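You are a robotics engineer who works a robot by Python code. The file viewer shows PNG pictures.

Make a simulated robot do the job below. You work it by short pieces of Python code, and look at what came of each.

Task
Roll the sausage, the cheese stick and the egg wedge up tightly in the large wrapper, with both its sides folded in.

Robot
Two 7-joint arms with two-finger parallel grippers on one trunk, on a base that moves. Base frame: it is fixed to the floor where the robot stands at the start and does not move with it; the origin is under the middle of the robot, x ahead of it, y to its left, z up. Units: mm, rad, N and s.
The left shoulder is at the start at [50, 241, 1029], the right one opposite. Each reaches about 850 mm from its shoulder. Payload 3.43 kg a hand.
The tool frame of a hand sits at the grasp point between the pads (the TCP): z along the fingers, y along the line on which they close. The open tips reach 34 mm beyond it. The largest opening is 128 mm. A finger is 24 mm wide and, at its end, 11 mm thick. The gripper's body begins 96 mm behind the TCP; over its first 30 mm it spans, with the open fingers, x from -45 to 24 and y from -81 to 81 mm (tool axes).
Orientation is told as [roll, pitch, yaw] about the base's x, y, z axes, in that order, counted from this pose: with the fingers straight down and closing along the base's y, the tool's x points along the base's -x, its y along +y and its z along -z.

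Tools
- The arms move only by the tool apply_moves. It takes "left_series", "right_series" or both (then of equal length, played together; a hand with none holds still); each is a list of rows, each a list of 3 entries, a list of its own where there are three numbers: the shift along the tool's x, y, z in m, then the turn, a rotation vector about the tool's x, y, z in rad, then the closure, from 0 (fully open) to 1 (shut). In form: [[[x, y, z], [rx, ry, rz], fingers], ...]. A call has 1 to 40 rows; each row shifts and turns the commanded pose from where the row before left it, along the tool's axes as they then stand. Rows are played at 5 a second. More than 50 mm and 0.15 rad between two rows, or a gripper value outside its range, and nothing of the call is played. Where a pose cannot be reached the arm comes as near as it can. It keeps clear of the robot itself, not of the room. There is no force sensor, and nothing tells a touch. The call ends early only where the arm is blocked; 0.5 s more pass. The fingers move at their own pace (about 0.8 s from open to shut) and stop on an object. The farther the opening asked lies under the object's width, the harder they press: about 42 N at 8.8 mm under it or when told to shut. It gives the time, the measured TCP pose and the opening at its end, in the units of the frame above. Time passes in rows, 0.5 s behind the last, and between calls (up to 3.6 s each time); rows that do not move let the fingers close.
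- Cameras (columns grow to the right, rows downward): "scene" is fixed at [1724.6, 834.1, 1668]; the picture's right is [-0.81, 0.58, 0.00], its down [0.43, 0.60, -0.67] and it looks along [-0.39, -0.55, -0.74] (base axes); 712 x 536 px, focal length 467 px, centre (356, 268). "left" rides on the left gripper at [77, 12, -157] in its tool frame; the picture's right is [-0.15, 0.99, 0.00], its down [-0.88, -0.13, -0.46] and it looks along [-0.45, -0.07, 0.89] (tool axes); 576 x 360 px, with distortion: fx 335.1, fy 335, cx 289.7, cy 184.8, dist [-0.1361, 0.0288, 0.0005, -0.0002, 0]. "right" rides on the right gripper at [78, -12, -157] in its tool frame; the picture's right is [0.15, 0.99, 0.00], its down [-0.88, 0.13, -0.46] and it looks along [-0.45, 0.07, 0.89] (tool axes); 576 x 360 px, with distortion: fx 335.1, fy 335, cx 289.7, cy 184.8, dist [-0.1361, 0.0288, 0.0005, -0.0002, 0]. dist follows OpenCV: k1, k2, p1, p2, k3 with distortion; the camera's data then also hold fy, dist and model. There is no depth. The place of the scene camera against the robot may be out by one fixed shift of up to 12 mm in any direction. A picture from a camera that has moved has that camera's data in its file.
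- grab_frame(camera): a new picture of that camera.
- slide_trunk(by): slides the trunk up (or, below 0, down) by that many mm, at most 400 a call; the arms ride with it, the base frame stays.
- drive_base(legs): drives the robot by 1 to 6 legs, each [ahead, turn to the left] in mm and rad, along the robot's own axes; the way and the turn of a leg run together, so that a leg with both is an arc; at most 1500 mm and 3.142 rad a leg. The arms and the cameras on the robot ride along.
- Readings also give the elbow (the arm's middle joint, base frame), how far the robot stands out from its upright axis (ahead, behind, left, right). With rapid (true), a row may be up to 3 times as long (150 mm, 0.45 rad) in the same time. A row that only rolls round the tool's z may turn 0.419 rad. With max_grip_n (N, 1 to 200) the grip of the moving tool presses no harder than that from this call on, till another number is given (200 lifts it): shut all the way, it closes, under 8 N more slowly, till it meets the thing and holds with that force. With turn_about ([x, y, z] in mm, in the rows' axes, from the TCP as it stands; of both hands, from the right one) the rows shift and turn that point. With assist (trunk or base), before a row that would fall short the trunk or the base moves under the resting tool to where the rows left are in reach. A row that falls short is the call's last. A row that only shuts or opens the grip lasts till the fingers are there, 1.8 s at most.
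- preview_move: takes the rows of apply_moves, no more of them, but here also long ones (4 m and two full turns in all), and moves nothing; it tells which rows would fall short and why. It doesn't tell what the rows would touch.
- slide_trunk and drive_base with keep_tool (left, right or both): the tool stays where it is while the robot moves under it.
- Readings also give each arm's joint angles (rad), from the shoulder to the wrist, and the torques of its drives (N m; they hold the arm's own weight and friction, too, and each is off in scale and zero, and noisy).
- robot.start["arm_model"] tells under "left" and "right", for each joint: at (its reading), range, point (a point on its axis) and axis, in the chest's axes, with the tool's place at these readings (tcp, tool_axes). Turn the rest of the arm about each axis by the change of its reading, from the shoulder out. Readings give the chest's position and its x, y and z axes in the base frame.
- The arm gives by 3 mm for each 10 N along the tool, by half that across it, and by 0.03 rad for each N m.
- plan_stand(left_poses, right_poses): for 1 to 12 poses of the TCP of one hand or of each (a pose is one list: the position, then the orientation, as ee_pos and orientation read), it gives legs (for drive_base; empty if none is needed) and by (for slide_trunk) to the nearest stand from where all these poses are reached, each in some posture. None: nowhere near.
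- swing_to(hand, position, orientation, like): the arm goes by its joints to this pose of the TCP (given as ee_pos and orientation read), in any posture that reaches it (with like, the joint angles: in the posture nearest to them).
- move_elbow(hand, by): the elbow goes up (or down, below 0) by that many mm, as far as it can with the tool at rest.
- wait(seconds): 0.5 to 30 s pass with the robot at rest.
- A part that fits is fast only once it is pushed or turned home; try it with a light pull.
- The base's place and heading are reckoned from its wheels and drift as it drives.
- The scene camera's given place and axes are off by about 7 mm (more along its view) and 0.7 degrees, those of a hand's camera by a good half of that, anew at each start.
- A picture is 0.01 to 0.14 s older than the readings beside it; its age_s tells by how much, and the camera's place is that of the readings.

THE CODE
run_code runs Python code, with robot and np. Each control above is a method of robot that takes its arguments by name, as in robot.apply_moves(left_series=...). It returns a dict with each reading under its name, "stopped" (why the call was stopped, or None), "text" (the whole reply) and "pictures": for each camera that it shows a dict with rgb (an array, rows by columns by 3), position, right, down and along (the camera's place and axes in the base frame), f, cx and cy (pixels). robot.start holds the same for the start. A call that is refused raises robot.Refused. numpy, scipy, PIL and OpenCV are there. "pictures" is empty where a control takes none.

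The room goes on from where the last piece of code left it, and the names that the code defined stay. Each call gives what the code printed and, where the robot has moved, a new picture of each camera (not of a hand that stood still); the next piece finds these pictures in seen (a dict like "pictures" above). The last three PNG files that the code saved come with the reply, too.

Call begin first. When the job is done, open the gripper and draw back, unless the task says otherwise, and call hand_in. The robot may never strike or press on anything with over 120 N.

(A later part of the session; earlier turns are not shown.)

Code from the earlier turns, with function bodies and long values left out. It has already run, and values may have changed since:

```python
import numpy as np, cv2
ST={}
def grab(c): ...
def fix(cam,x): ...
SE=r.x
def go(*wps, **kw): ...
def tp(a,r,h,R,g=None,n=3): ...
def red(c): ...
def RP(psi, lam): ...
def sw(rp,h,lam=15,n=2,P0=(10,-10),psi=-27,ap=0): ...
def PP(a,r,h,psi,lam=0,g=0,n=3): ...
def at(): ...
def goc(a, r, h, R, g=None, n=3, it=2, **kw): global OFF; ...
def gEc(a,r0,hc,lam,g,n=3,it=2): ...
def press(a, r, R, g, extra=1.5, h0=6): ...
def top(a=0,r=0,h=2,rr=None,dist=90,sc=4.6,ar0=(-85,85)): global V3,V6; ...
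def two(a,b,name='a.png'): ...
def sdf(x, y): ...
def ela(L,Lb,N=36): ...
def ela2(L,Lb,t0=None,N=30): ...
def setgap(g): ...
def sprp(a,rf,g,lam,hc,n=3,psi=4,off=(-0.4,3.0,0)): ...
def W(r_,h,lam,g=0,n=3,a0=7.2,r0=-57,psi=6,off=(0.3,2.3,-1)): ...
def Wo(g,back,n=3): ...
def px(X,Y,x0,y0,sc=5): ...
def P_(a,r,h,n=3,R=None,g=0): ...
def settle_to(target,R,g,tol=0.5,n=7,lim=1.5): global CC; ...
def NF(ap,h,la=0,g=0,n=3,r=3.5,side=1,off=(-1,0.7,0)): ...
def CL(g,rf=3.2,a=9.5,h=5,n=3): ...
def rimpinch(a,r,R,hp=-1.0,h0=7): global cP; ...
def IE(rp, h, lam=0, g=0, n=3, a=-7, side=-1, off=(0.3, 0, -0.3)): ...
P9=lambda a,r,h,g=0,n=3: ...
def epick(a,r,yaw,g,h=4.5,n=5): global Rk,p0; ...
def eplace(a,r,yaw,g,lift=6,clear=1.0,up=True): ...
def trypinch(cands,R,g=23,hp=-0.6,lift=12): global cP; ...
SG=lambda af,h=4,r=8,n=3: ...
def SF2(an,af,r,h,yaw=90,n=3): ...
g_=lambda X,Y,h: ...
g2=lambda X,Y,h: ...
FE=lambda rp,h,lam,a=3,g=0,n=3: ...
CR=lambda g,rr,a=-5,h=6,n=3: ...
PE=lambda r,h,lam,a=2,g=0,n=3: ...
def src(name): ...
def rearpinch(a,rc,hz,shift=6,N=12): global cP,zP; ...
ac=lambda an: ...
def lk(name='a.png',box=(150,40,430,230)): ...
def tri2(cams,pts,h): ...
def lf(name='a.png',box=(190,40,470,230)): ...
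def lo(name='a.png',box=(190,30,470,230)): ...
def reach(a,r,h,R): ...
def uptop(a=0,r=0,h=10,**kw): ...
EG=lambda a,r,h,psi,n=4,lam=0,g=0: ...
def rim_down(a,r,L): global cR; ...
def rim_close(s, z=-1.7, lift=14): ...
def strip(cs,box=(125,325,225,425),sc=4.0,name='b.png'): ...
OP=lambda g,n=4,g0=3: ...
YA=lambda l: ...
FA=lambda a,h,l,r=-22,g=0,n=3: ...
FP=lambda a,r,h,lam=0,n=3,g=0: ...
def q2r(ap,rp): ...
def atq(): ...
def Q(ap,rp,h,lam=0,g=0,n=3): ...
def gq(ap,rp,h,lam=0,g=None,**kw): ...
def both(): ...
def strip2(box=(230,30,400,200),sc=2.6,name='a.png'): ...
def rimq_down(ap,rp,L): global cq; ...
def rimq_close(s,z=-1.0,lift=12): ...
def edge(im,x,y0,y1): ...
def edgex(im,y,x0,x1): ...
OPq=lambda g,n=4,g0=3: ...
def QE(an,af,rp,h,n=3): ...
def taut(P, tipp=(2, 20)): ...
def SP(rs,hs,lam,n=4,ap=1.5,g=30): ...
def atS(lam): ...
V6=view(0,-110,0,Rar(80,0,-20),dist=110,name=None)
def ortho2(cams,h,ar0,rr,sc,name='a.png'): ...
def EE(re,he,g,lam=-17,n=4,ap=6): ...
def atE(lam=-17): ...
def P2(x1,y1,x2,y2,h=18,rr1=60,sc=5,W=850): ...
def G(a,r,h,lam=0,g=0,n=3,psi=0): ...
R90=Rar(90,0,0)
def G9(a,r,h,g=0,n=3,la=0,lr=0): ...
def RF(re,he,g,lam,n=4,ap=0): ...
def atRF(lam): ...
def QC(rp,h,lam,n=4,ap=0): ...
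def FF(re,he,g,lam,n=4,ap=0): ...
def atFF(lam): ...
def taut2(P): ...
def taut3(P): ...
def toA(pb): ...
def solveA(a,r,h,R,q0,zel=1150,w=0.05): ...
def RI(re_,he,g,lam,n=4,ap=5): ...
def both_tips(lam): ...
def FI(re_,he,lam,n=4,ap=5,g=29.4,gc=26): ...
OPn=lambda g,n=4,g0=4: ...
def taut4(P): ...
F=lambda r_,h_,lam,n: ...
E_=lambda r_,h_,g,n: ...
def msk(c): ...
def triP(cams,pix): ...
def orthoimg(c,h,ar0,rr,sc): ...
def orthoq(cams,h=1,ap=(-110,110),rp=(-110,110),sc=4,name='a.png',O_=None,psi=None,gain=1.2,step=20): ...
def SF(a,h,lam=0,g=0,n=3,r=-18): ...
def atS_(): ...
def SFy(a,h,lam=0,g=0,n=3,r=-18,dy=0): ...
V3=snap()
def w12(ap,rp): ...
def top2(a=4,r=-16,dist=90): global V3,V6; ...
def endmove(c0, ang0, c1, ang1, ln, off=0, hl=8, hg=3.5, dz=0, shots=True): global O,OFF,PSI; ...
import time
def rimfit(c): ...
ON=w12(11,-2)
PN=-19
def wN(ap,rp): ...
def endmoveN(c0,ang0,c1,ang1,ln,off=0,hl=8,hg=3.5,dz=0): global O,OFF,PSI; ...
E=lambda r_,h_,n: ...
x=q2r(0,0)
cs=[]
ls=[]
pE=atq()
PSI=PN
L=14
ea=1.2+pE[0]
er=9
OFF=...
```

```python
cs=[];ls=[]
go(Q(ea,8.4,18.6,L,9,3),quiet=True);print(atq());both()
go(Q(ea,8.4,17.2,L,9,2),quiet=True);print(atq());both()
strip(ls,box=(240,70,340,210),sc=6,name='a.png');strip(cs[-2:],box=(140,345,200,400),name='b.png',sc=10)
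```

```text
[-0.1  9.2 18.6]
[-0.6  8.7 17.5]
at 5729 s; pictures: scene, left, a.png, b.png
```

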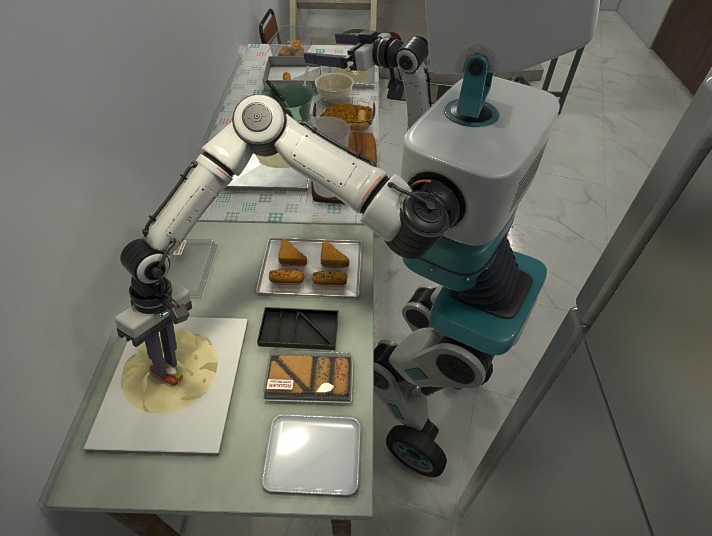

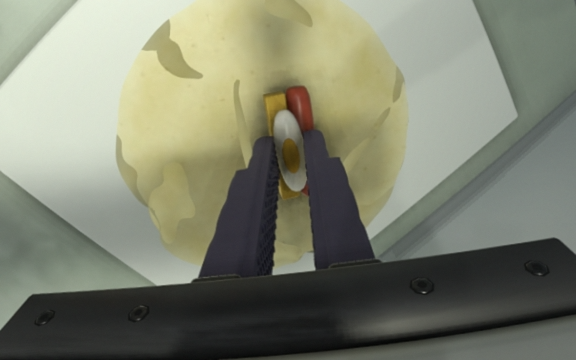

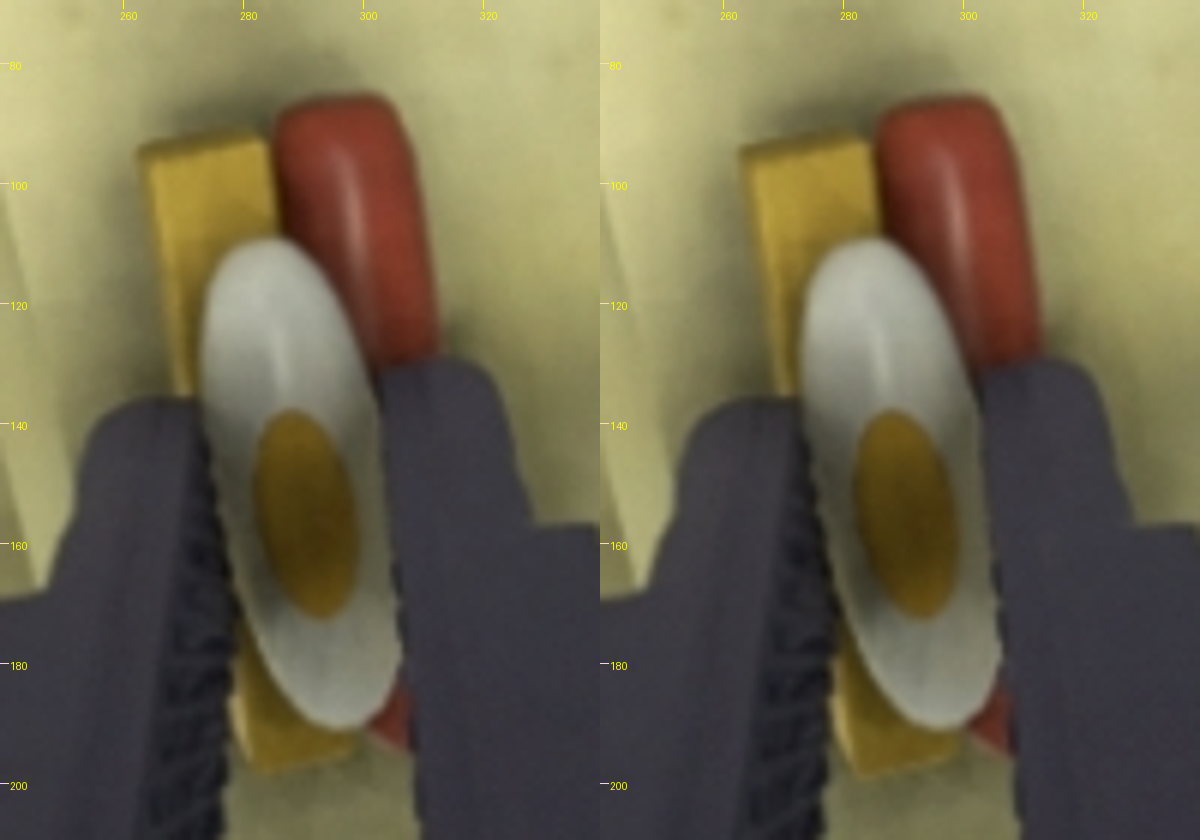

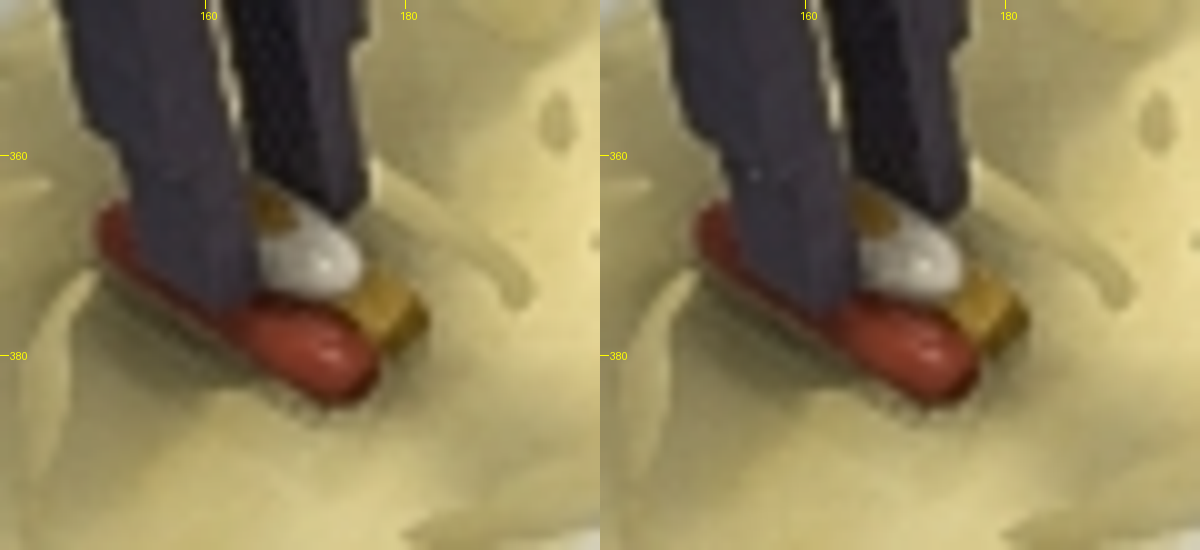

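```python
cs=[];ls=[]
go(Q(ea,8.3,16.4,L,9,2),quiet=True);print(atq());both()
go(Q(ea,8.3,16.6,L,18,3),Q(ea,8.3,17,L,22,3),Q(ea,8.3,17,L,22,2),quiet=True,max_grip_n=20);print(atq(),ST['left_finger_gap']);both()
go(Q(ea,5.5,28,L,27,4),Q(ea,0,50,L,27,3),quiet=True);both()
strip(ls,box=(220,70,370,220),sc=3.8,name='b.png')
top2(10,0);orthoq([V3,V6],h=12,ap=(-60,60),rp=(-30,60),sc=7,psi=PN,O_=ON,step=10)
```

```text
[ 0.2  9.5 17.3]
[ 1.   8.  17.1] 21.6
at 5742 s; pictures: scene, left, b.png, a.png
```

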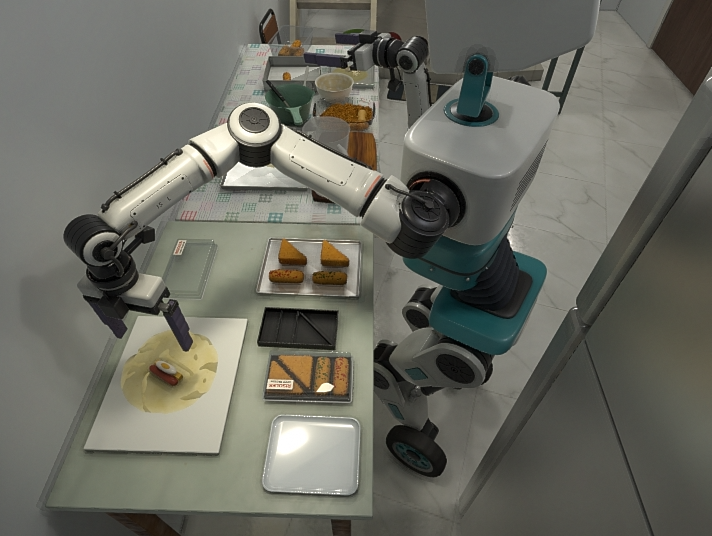

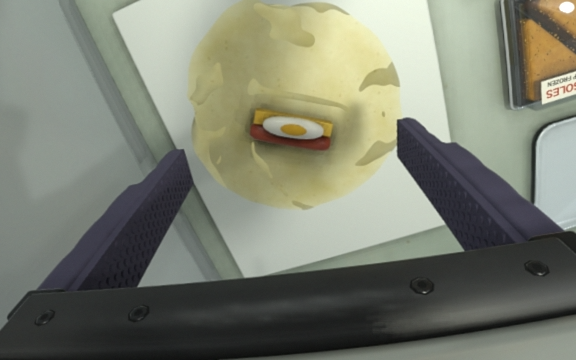

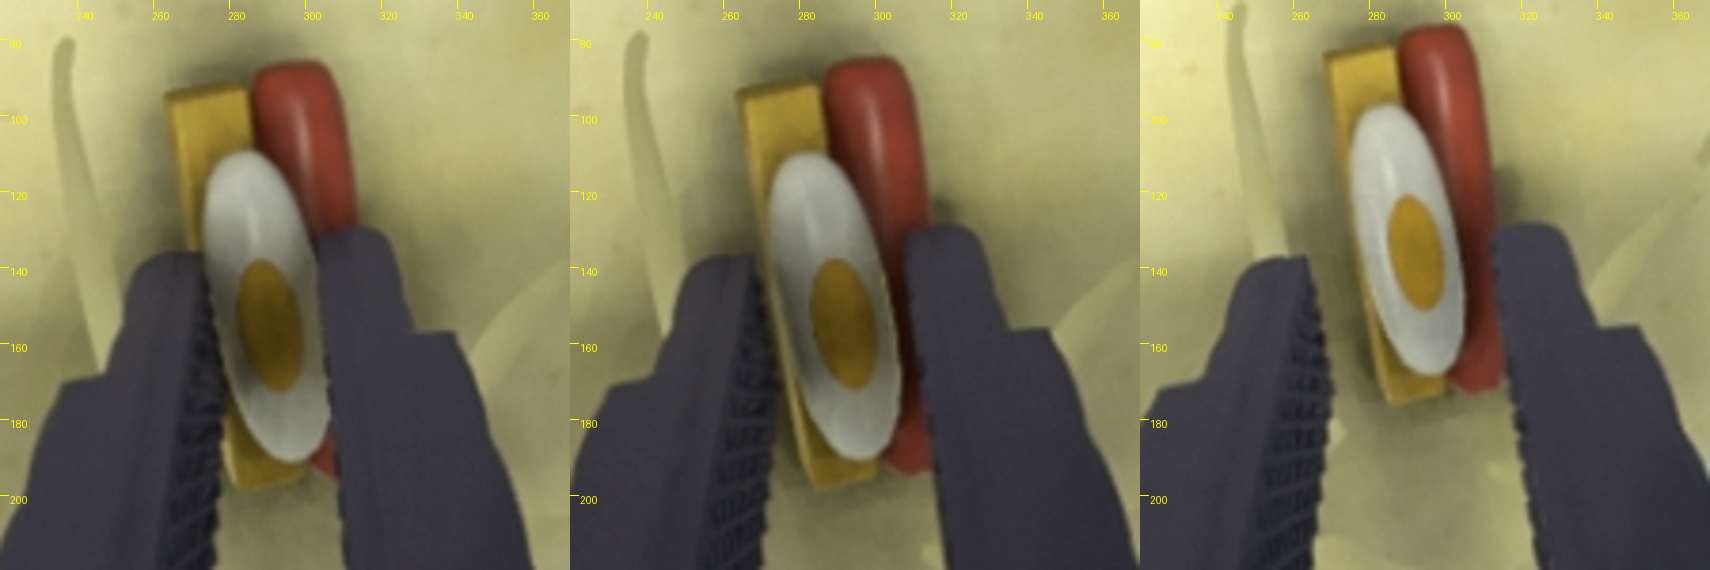

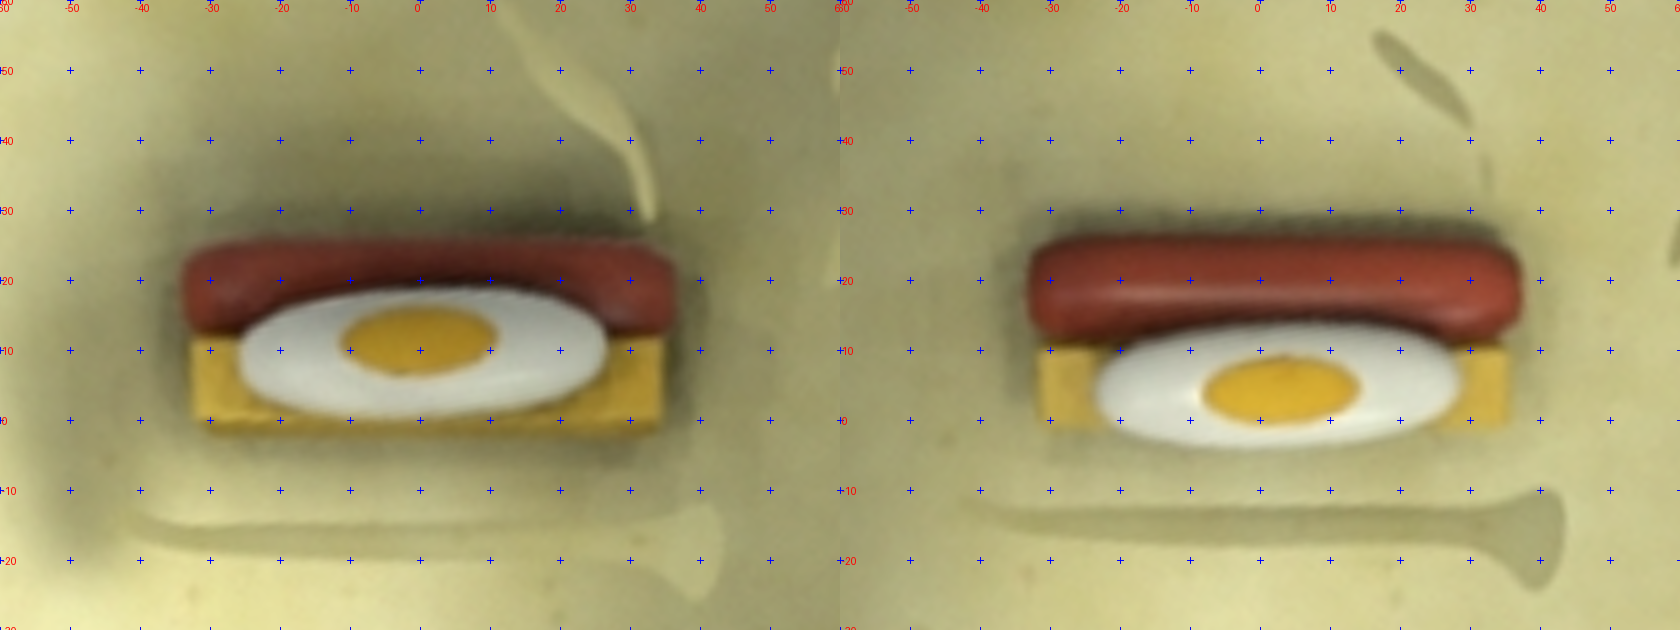

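```python
orthoq([V3,V6],h=1.3,ap=(-110,110),rp=(-105,105),sc=4,psi=PN,O_=ON,step=20)
orthoq([V3,V6,fix(grab('scene'),SE)],h=1.3,ap=(50,110),rp=(-40,70),sc=8,psi=PN,O_=ON,step=10,name='b.png')
orthoq([V3,V6,fix(grab('scene'),SE)],h=1.3,ap=(-110,-50),rp=(-40,70),sc=8,psi=PN,O_=ON,step=10,name='c.png')
print(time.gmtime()[3:5])
```

```text
(11, 25)
at 5742 s; pictures: a.png, b.png, c.png
```

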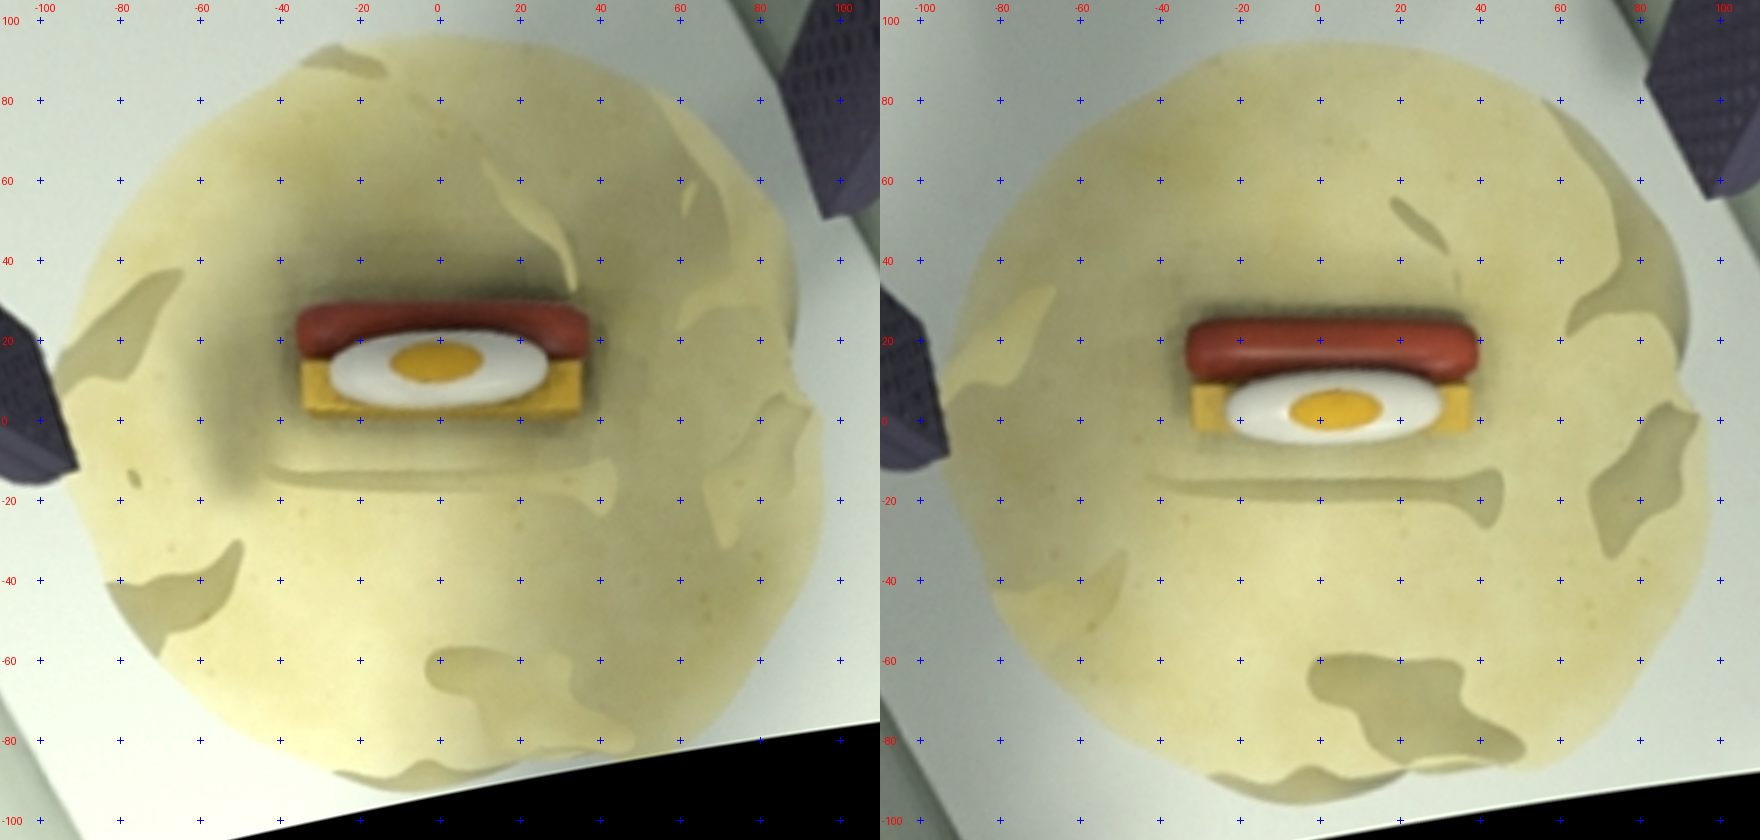

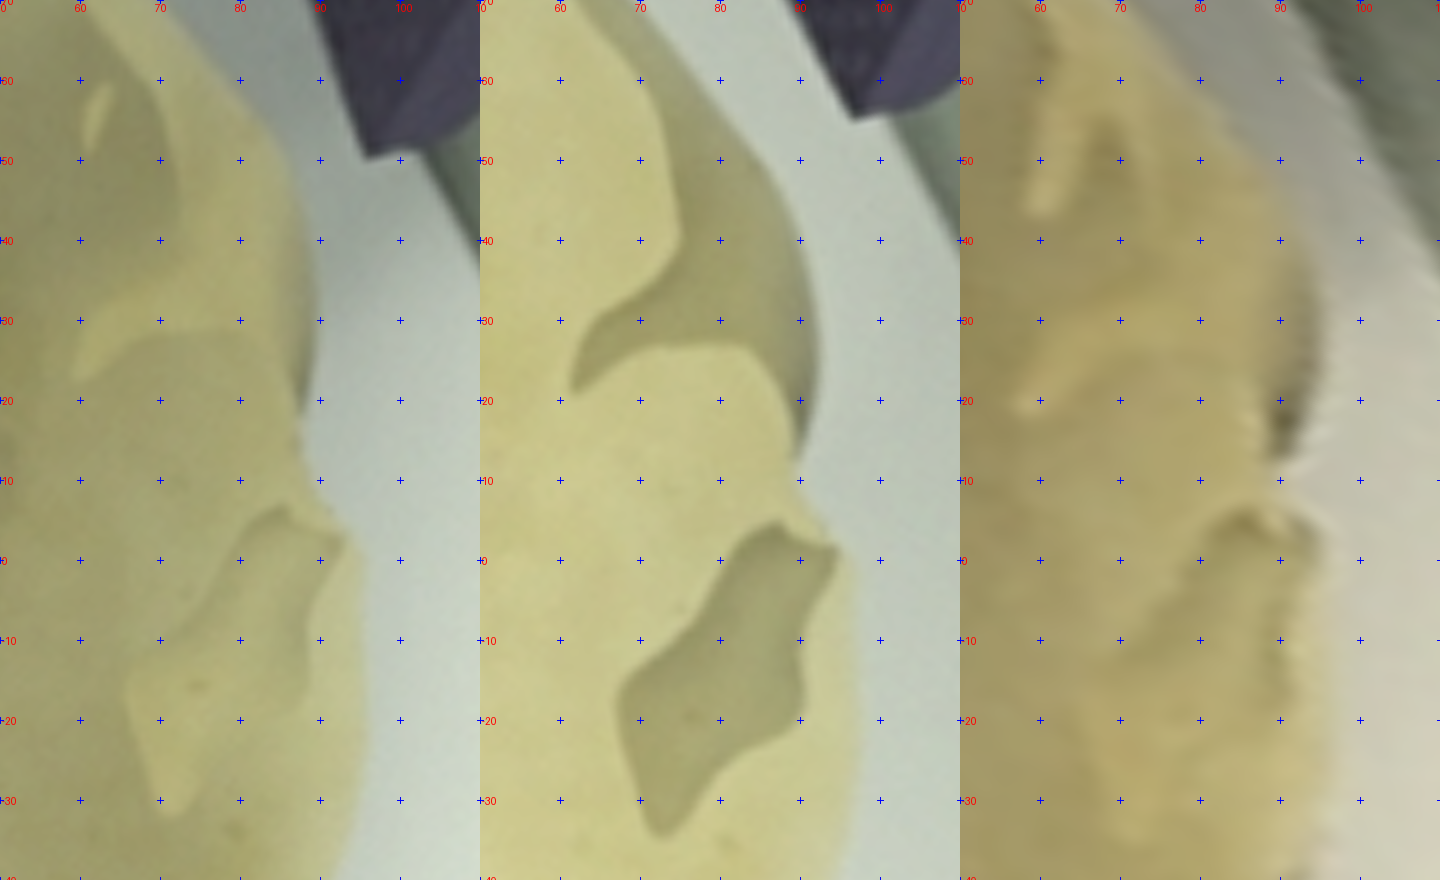

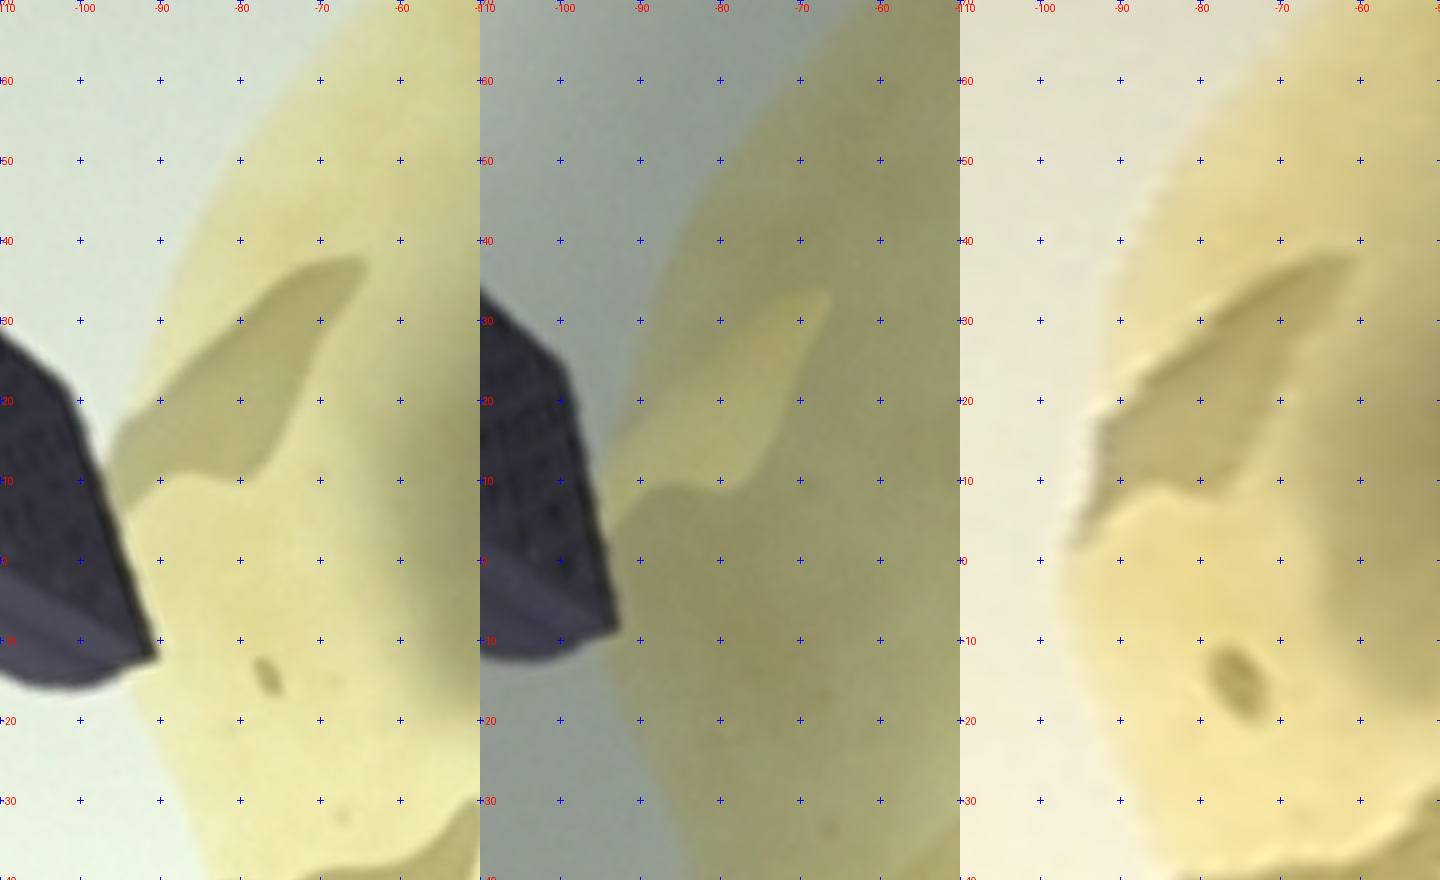

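```python
O=ON.copy();PSI=PN+90
x=q2r(10,-88)
go(tp(x[0],x[1],80,RP(PSI,3),30,6),quiet=True,max_grip_n=200,astep=0.14);print(ST['left_elbow'])
rimq_down(10,-(92.5-3.5),3)
cs=[];ls=[];both()
rimq_close(1,z=-2);both()
strip(ls,box=(200,60,400,230),sc=4,name='a.png');strip(cs,box=(95,320,195,415),name='b.png',sc=6)
```

```text
[1509.4, 194.1, 1163.3]
gap set 22.8
at [102.2 -40.4  16.4] off [7.8 6.  2.8] gap 22.8
 q [  9.9 -89.   16.4]
at [101.3 -41.    7.4] off [5.3 6.2 4. ] gap 22.8
 q [  9.  -88.3   7.4]
down [  9.5 -91.2   0.2]
shut [  9.9 -83.6  -0.4] 2.2
up [ 10.  -80.   11.6] 2.1
at 5755 s; pictures: scene, left, a.png, b.png
```

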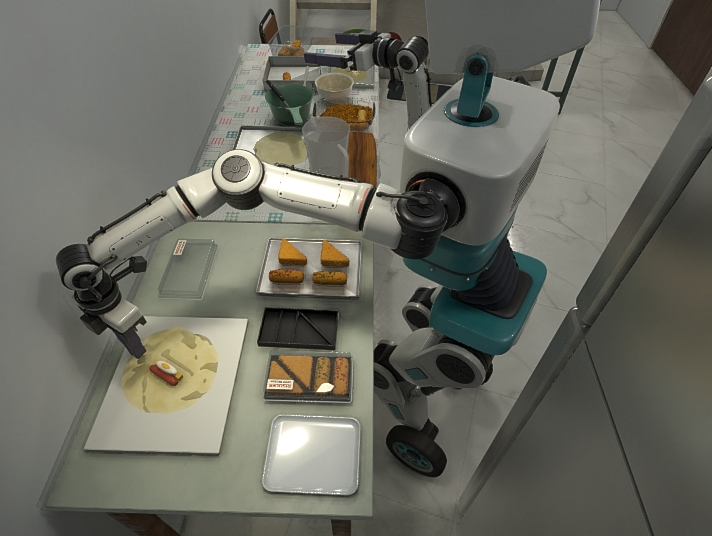

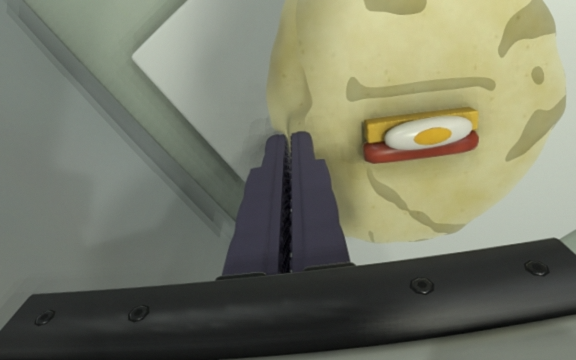

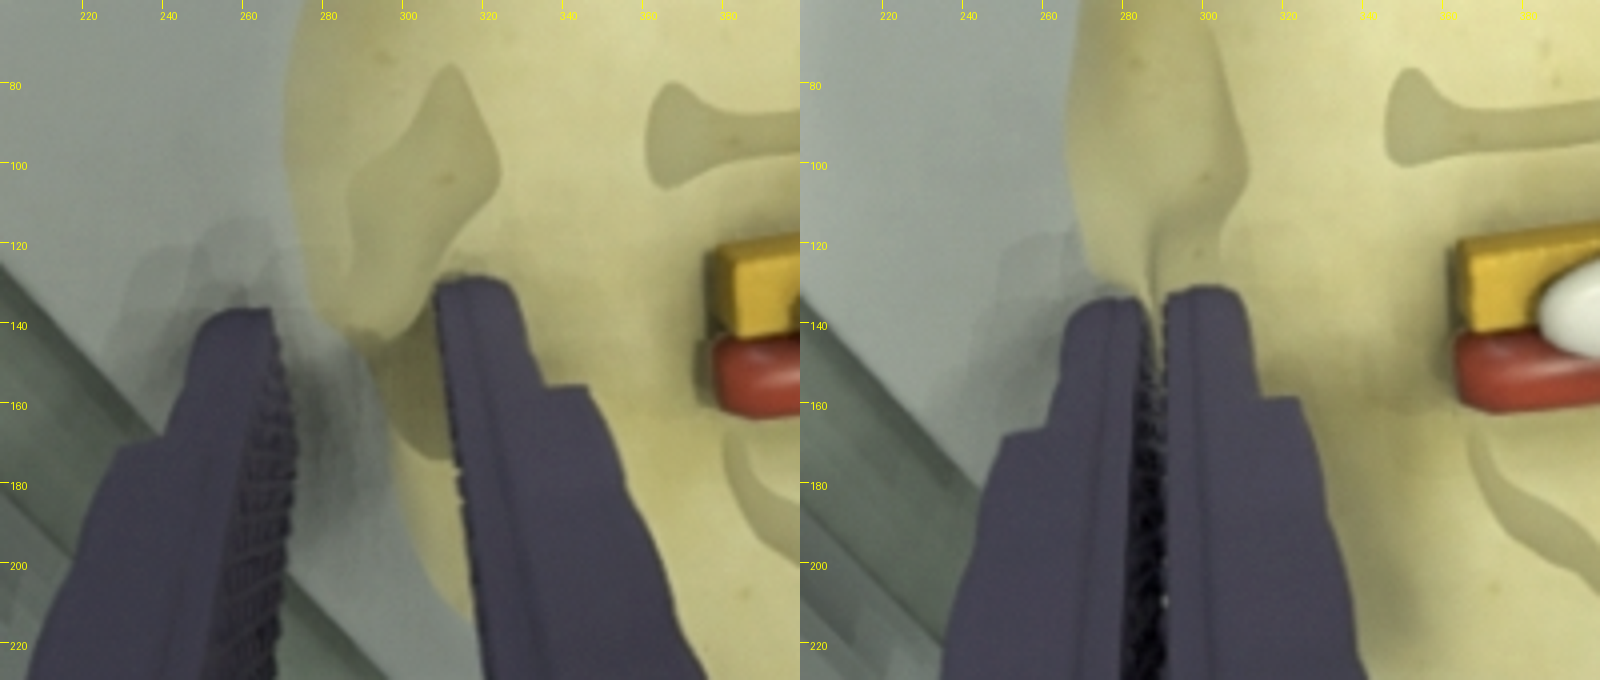

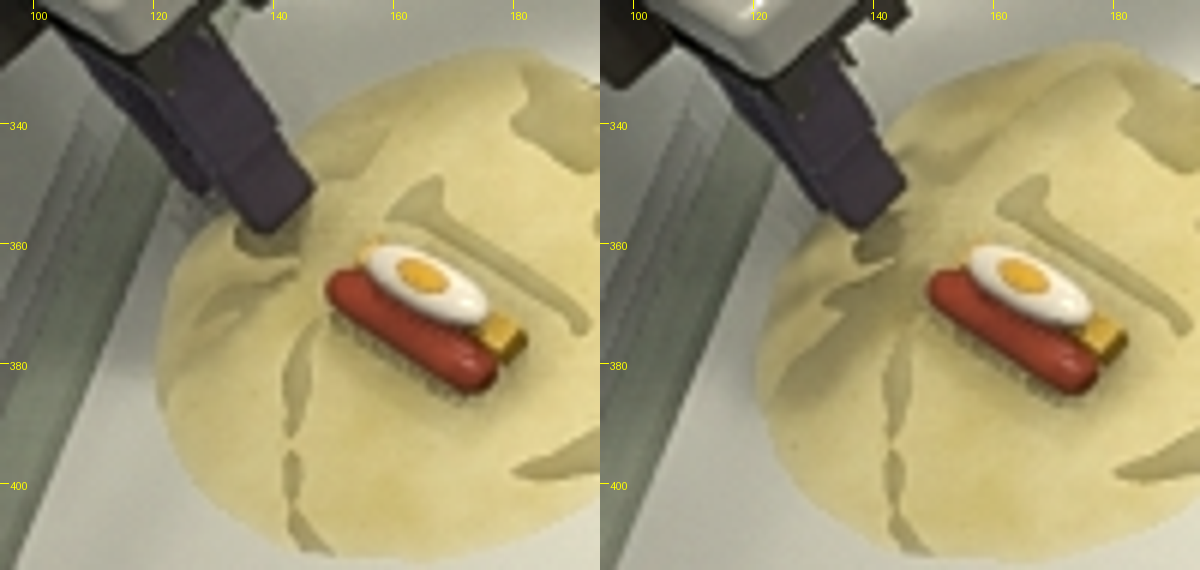

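```python
cs=[];ls=[]
go(SFy(75,21,-2,0,3,10.5),SFy(67,32,-5,0,3,11),SFy(56,41,-9,0,3,11),SFy(43,45,-12,0,3,11,0),quiet=True,max_grip_n=15);print(np.round(atS_(),1));both()
go(SFy(31,44,-15,0,3,11,1),SFy(22,39,-15,0,3,10.5,2),quiet=True);print(np.round(atS_(),1));both()
go(SFy(16.5,33.5,-13,0,3,10,3),quiet=True);print(np.round(atS_(),1));both()
strip(ls,box=(190,30,410,250),sc=2.7,name='a.png');strip(cs,box=(120,320,230,425),name='b.png',sc=5.2)
```

```text
[45.9 10.3 44.2  2.1]
[24.9 11.  39.5  2.1]
[18.7 11.6 33.7  2.1]
at 5761 s; pictures: scene, left, a.png, b.png
```

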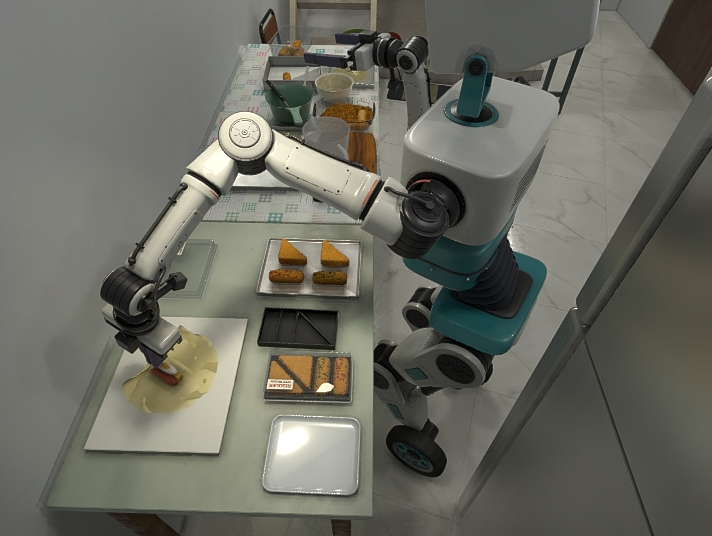

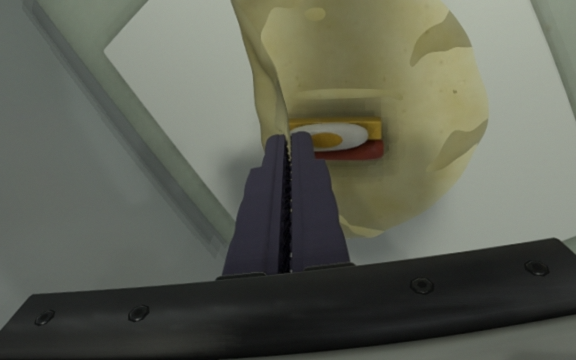

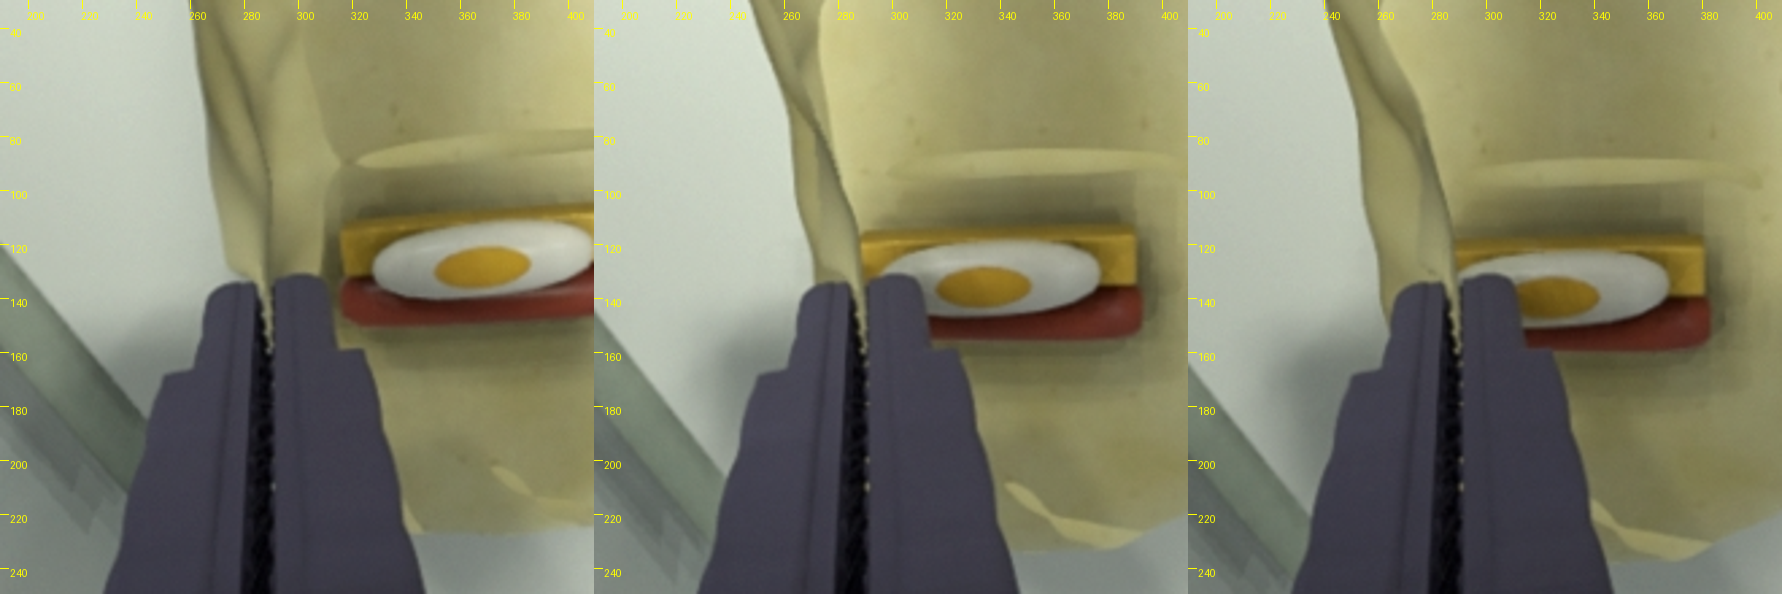

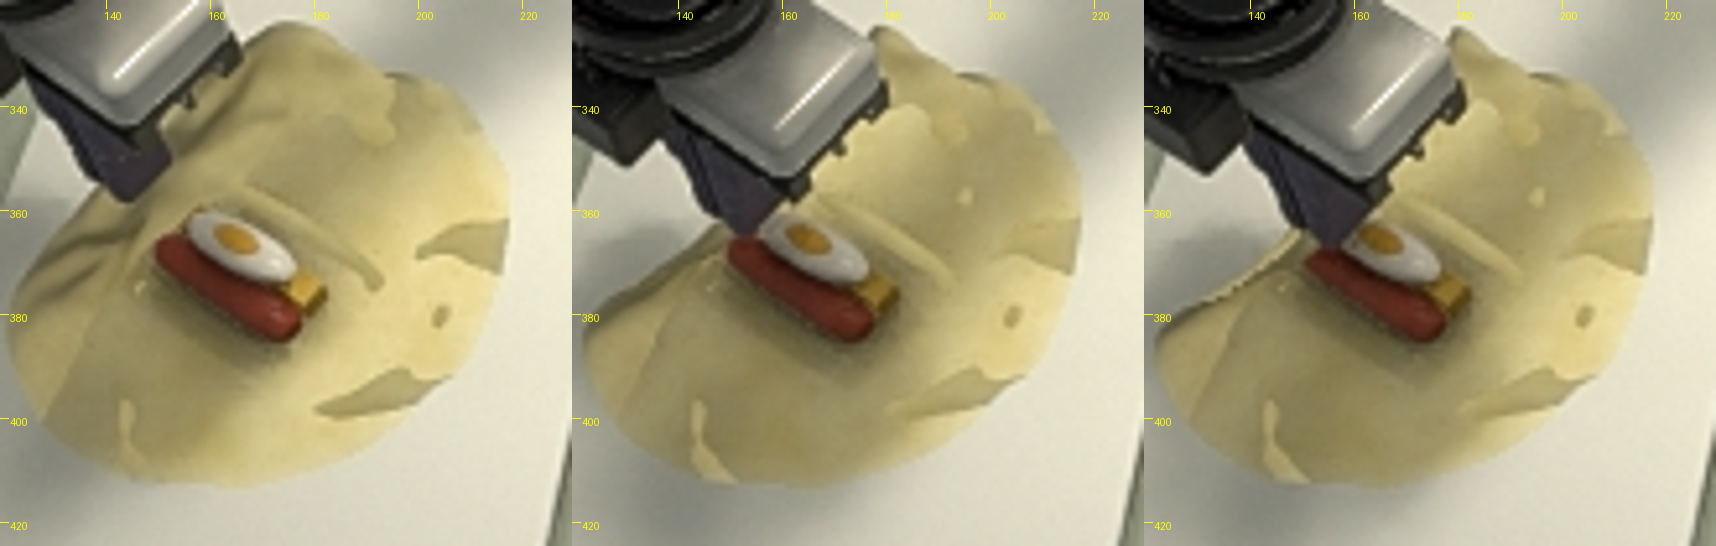

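```python
cs=[];ls=[]
go(SFy(13,30.5,-8,0,4,9.5,3),quiet=True);print(np.round(atS_(),1));both()
go(SFy(8,30.5,-4,12,4,9.5,3),SFy(8,30.5,-4,12,3,9.5,3),quiet=True,max_grip_n=200);print(np.round(atS_(),1));both()
go(SFy(4,29.5,-2,12,4,9.5,3),quiet=True);print(np.round(atS_(),1));both()
go(SFy(3,37,-2,12,4,9.5,3),SFy(3,55,0,12,3,9.5,3),quiet=True);both()
strip(ls,box=(190,30,410,250),sc=2.1,name='b.png');strip(cs,box=(120,320,230,425),name='c.png',sc=4.2)
top2(10,0);orthoq([V3,V6],h=10,ap=(-105,75),rp=(-105,105),sc=4.4,psi=PN,O_=ON)
```

```text
[15.2 11.2 30.8  2.1]
[10.   9.8 30.  11.5]
[ 6.4 10.8 28.8 11.5]
at 5773 s; pictures: scene, left, b.png, c.png, a.png
```

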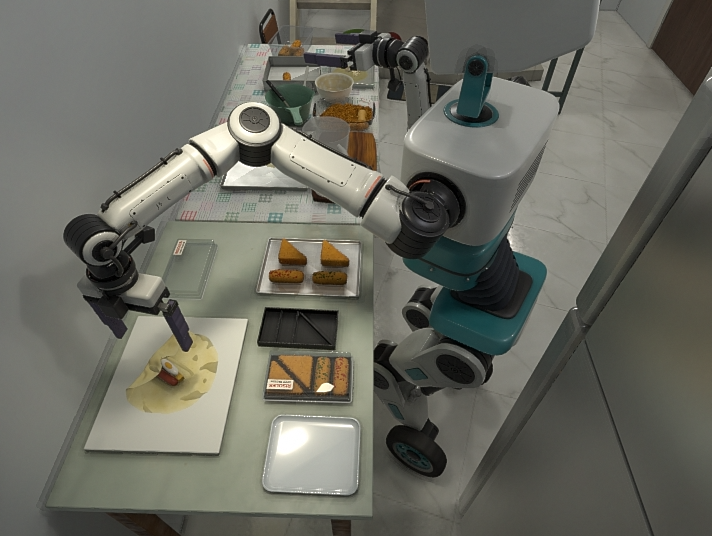

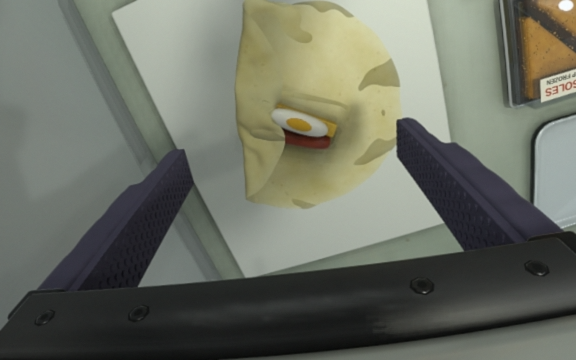

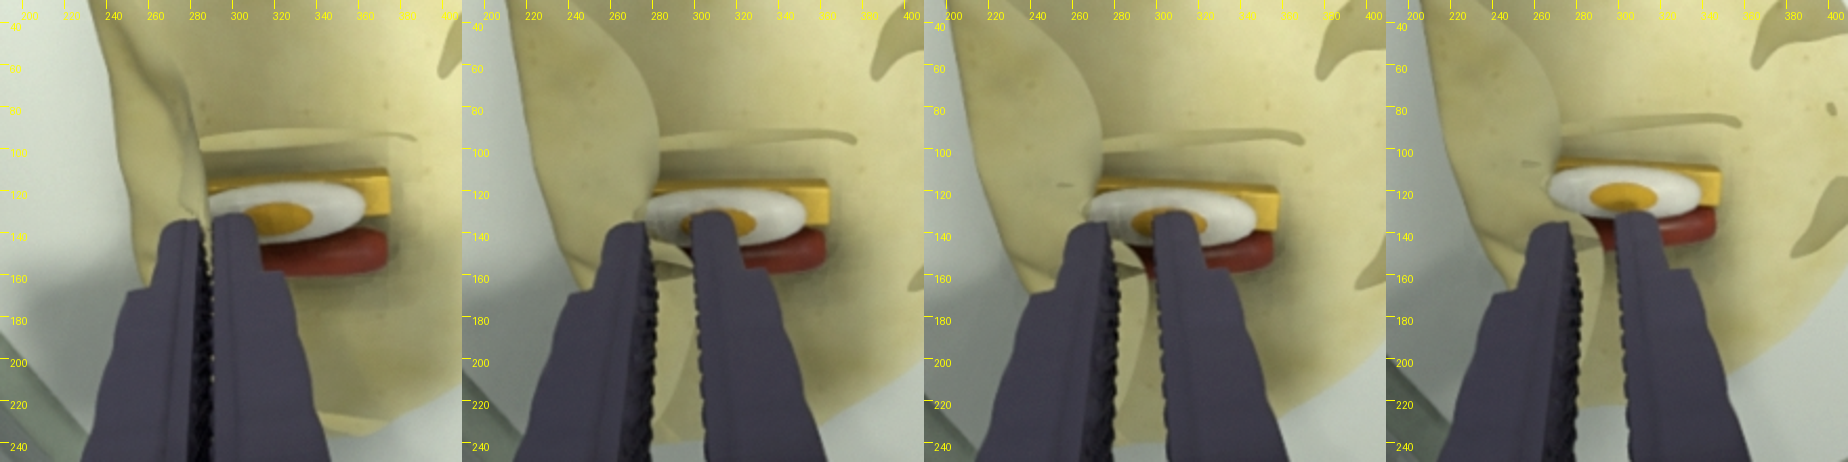

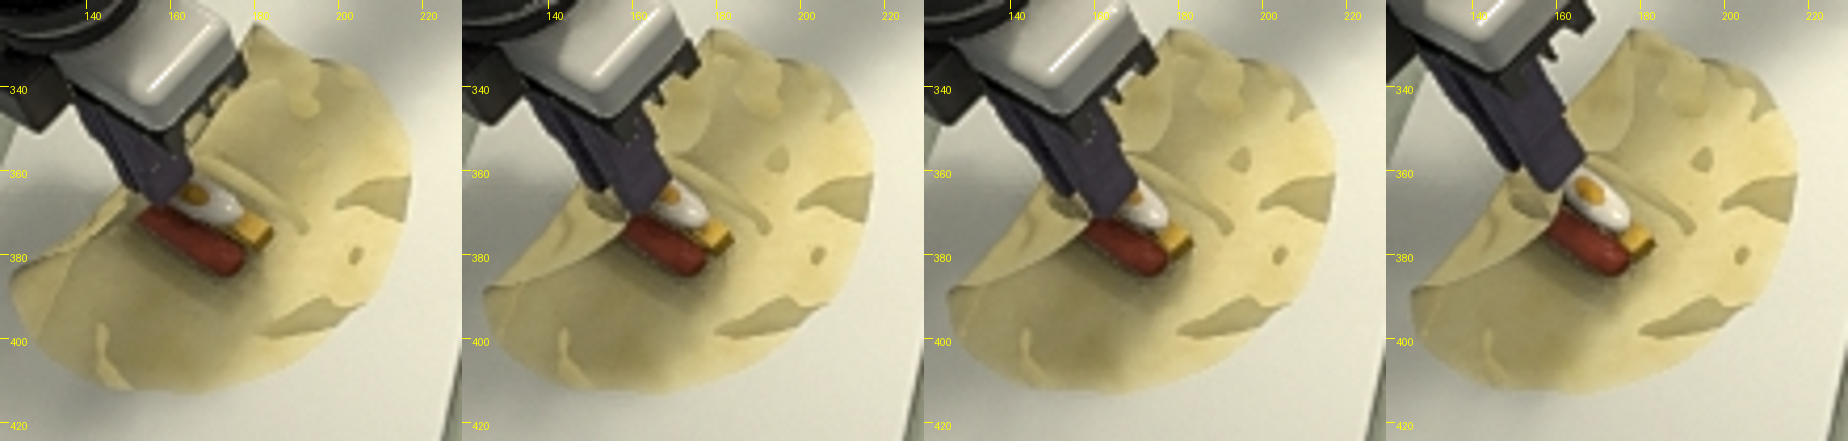

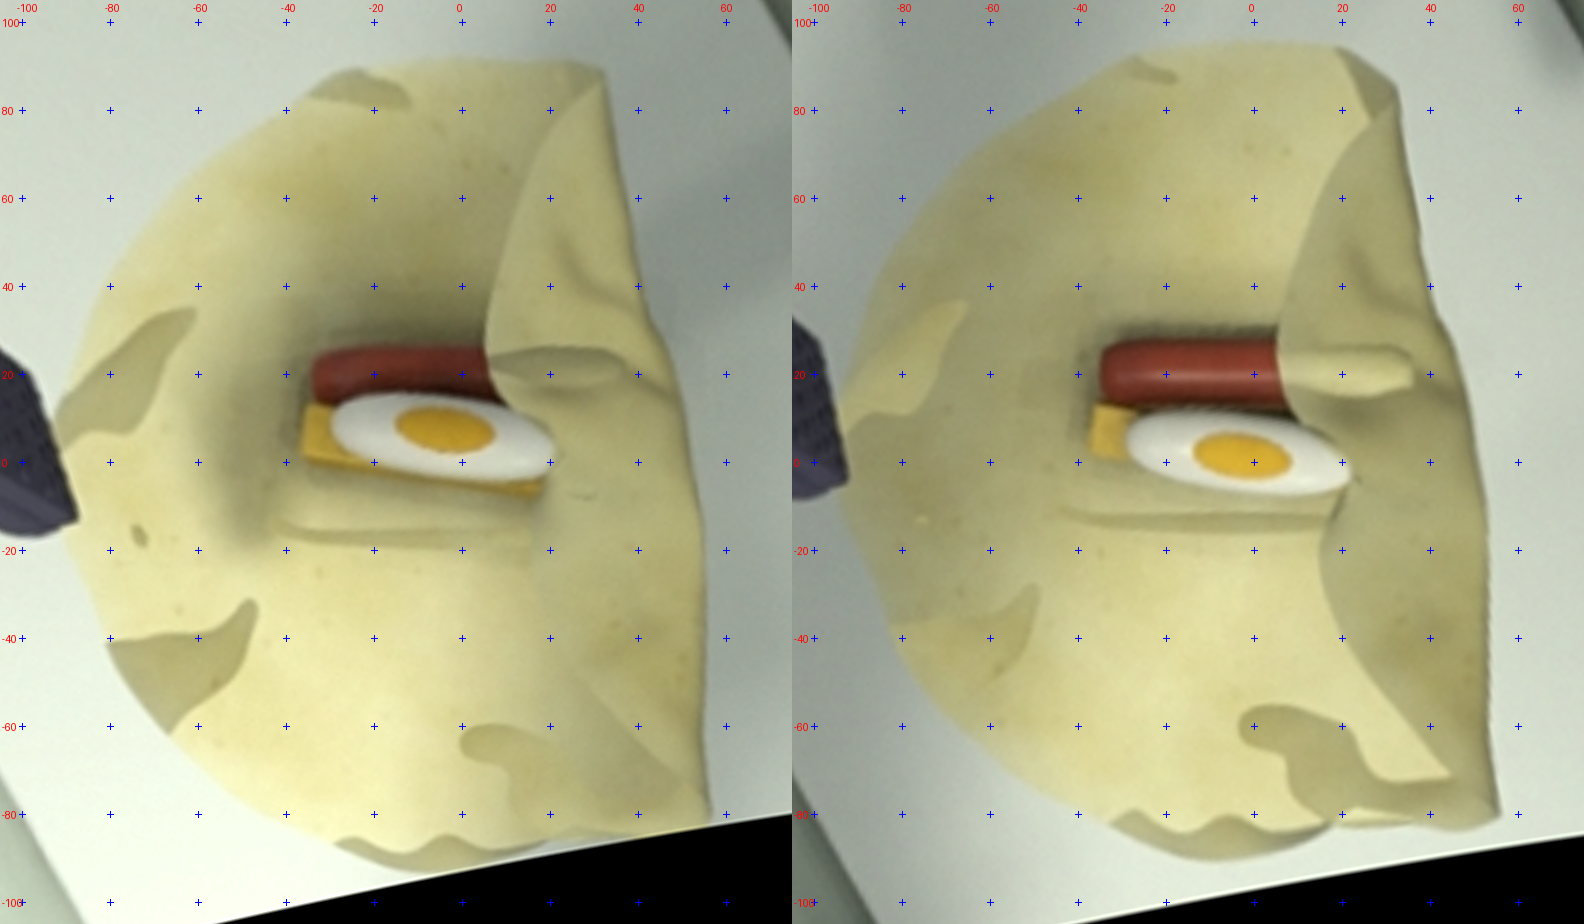

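```python
O=ON.copy();PSI=PN;L=8;l=np.radians(L)
x=q2r(-9,9)
go(tp(x[0],x[1],85,R90,50,4),quiet=True,max_grip_n=200,astep=0.14)
go(tp(x[0],x[1],58,RP(PSI,L),43,7),quiet=True,astep=0.14);setgap(43);print(ST['left_elbow'])
gq(-9,8,36,L,43,n=3,it=2)
gq(-9,9.5,18,L,43,n=4,it=2)
cs=[];ls=[]
go(RI(31,11.5,43,L,4,-9),quiet=True);both_tips(L);both()
go(RI(28.8,10.5,36,L,4,-9),quiet=True,max_grip_n=3);both_tips(L);both()
go(RI(28.3,9.8,31,L,4,-9),RI(28.3,9.8,31,L,2,-9),quiet=True,max_grip_n=3);both_tips(L);both()
strip(ls,box=(210,50,380,240),sc=3.4,name='a.png');strip(cs,box=(135,320,230,410),name='b.png',sc=5.8)
```

```text
gap set 43.3
[1457.6, 180.4, 1241.5]
at [  8.9 -11.6  38.2] off [8.1 7.4 5.4] gap 43.3
 q [-8.6  6.7 38.2]
at [ 8.4 -9.1 19.7] off [6.3 6.6 4.5] gap 43.3
 q [-9.9  8.9 19.7]
a -7.6 front [-11.5   5.8] rear [31.3 11.8] gap 43.3 elbow z 1217.1
a -8.5 front [-5.5  4.5] rear [30.5  9.5] gap 36.3 elbow z 1215.9
a -7.5 front [-1.3  5. ] rear [29.5  9.4] gap 31.2 elbow z 1214.2
at 5786 s; pictures: scene, left, a.png, b.png
```

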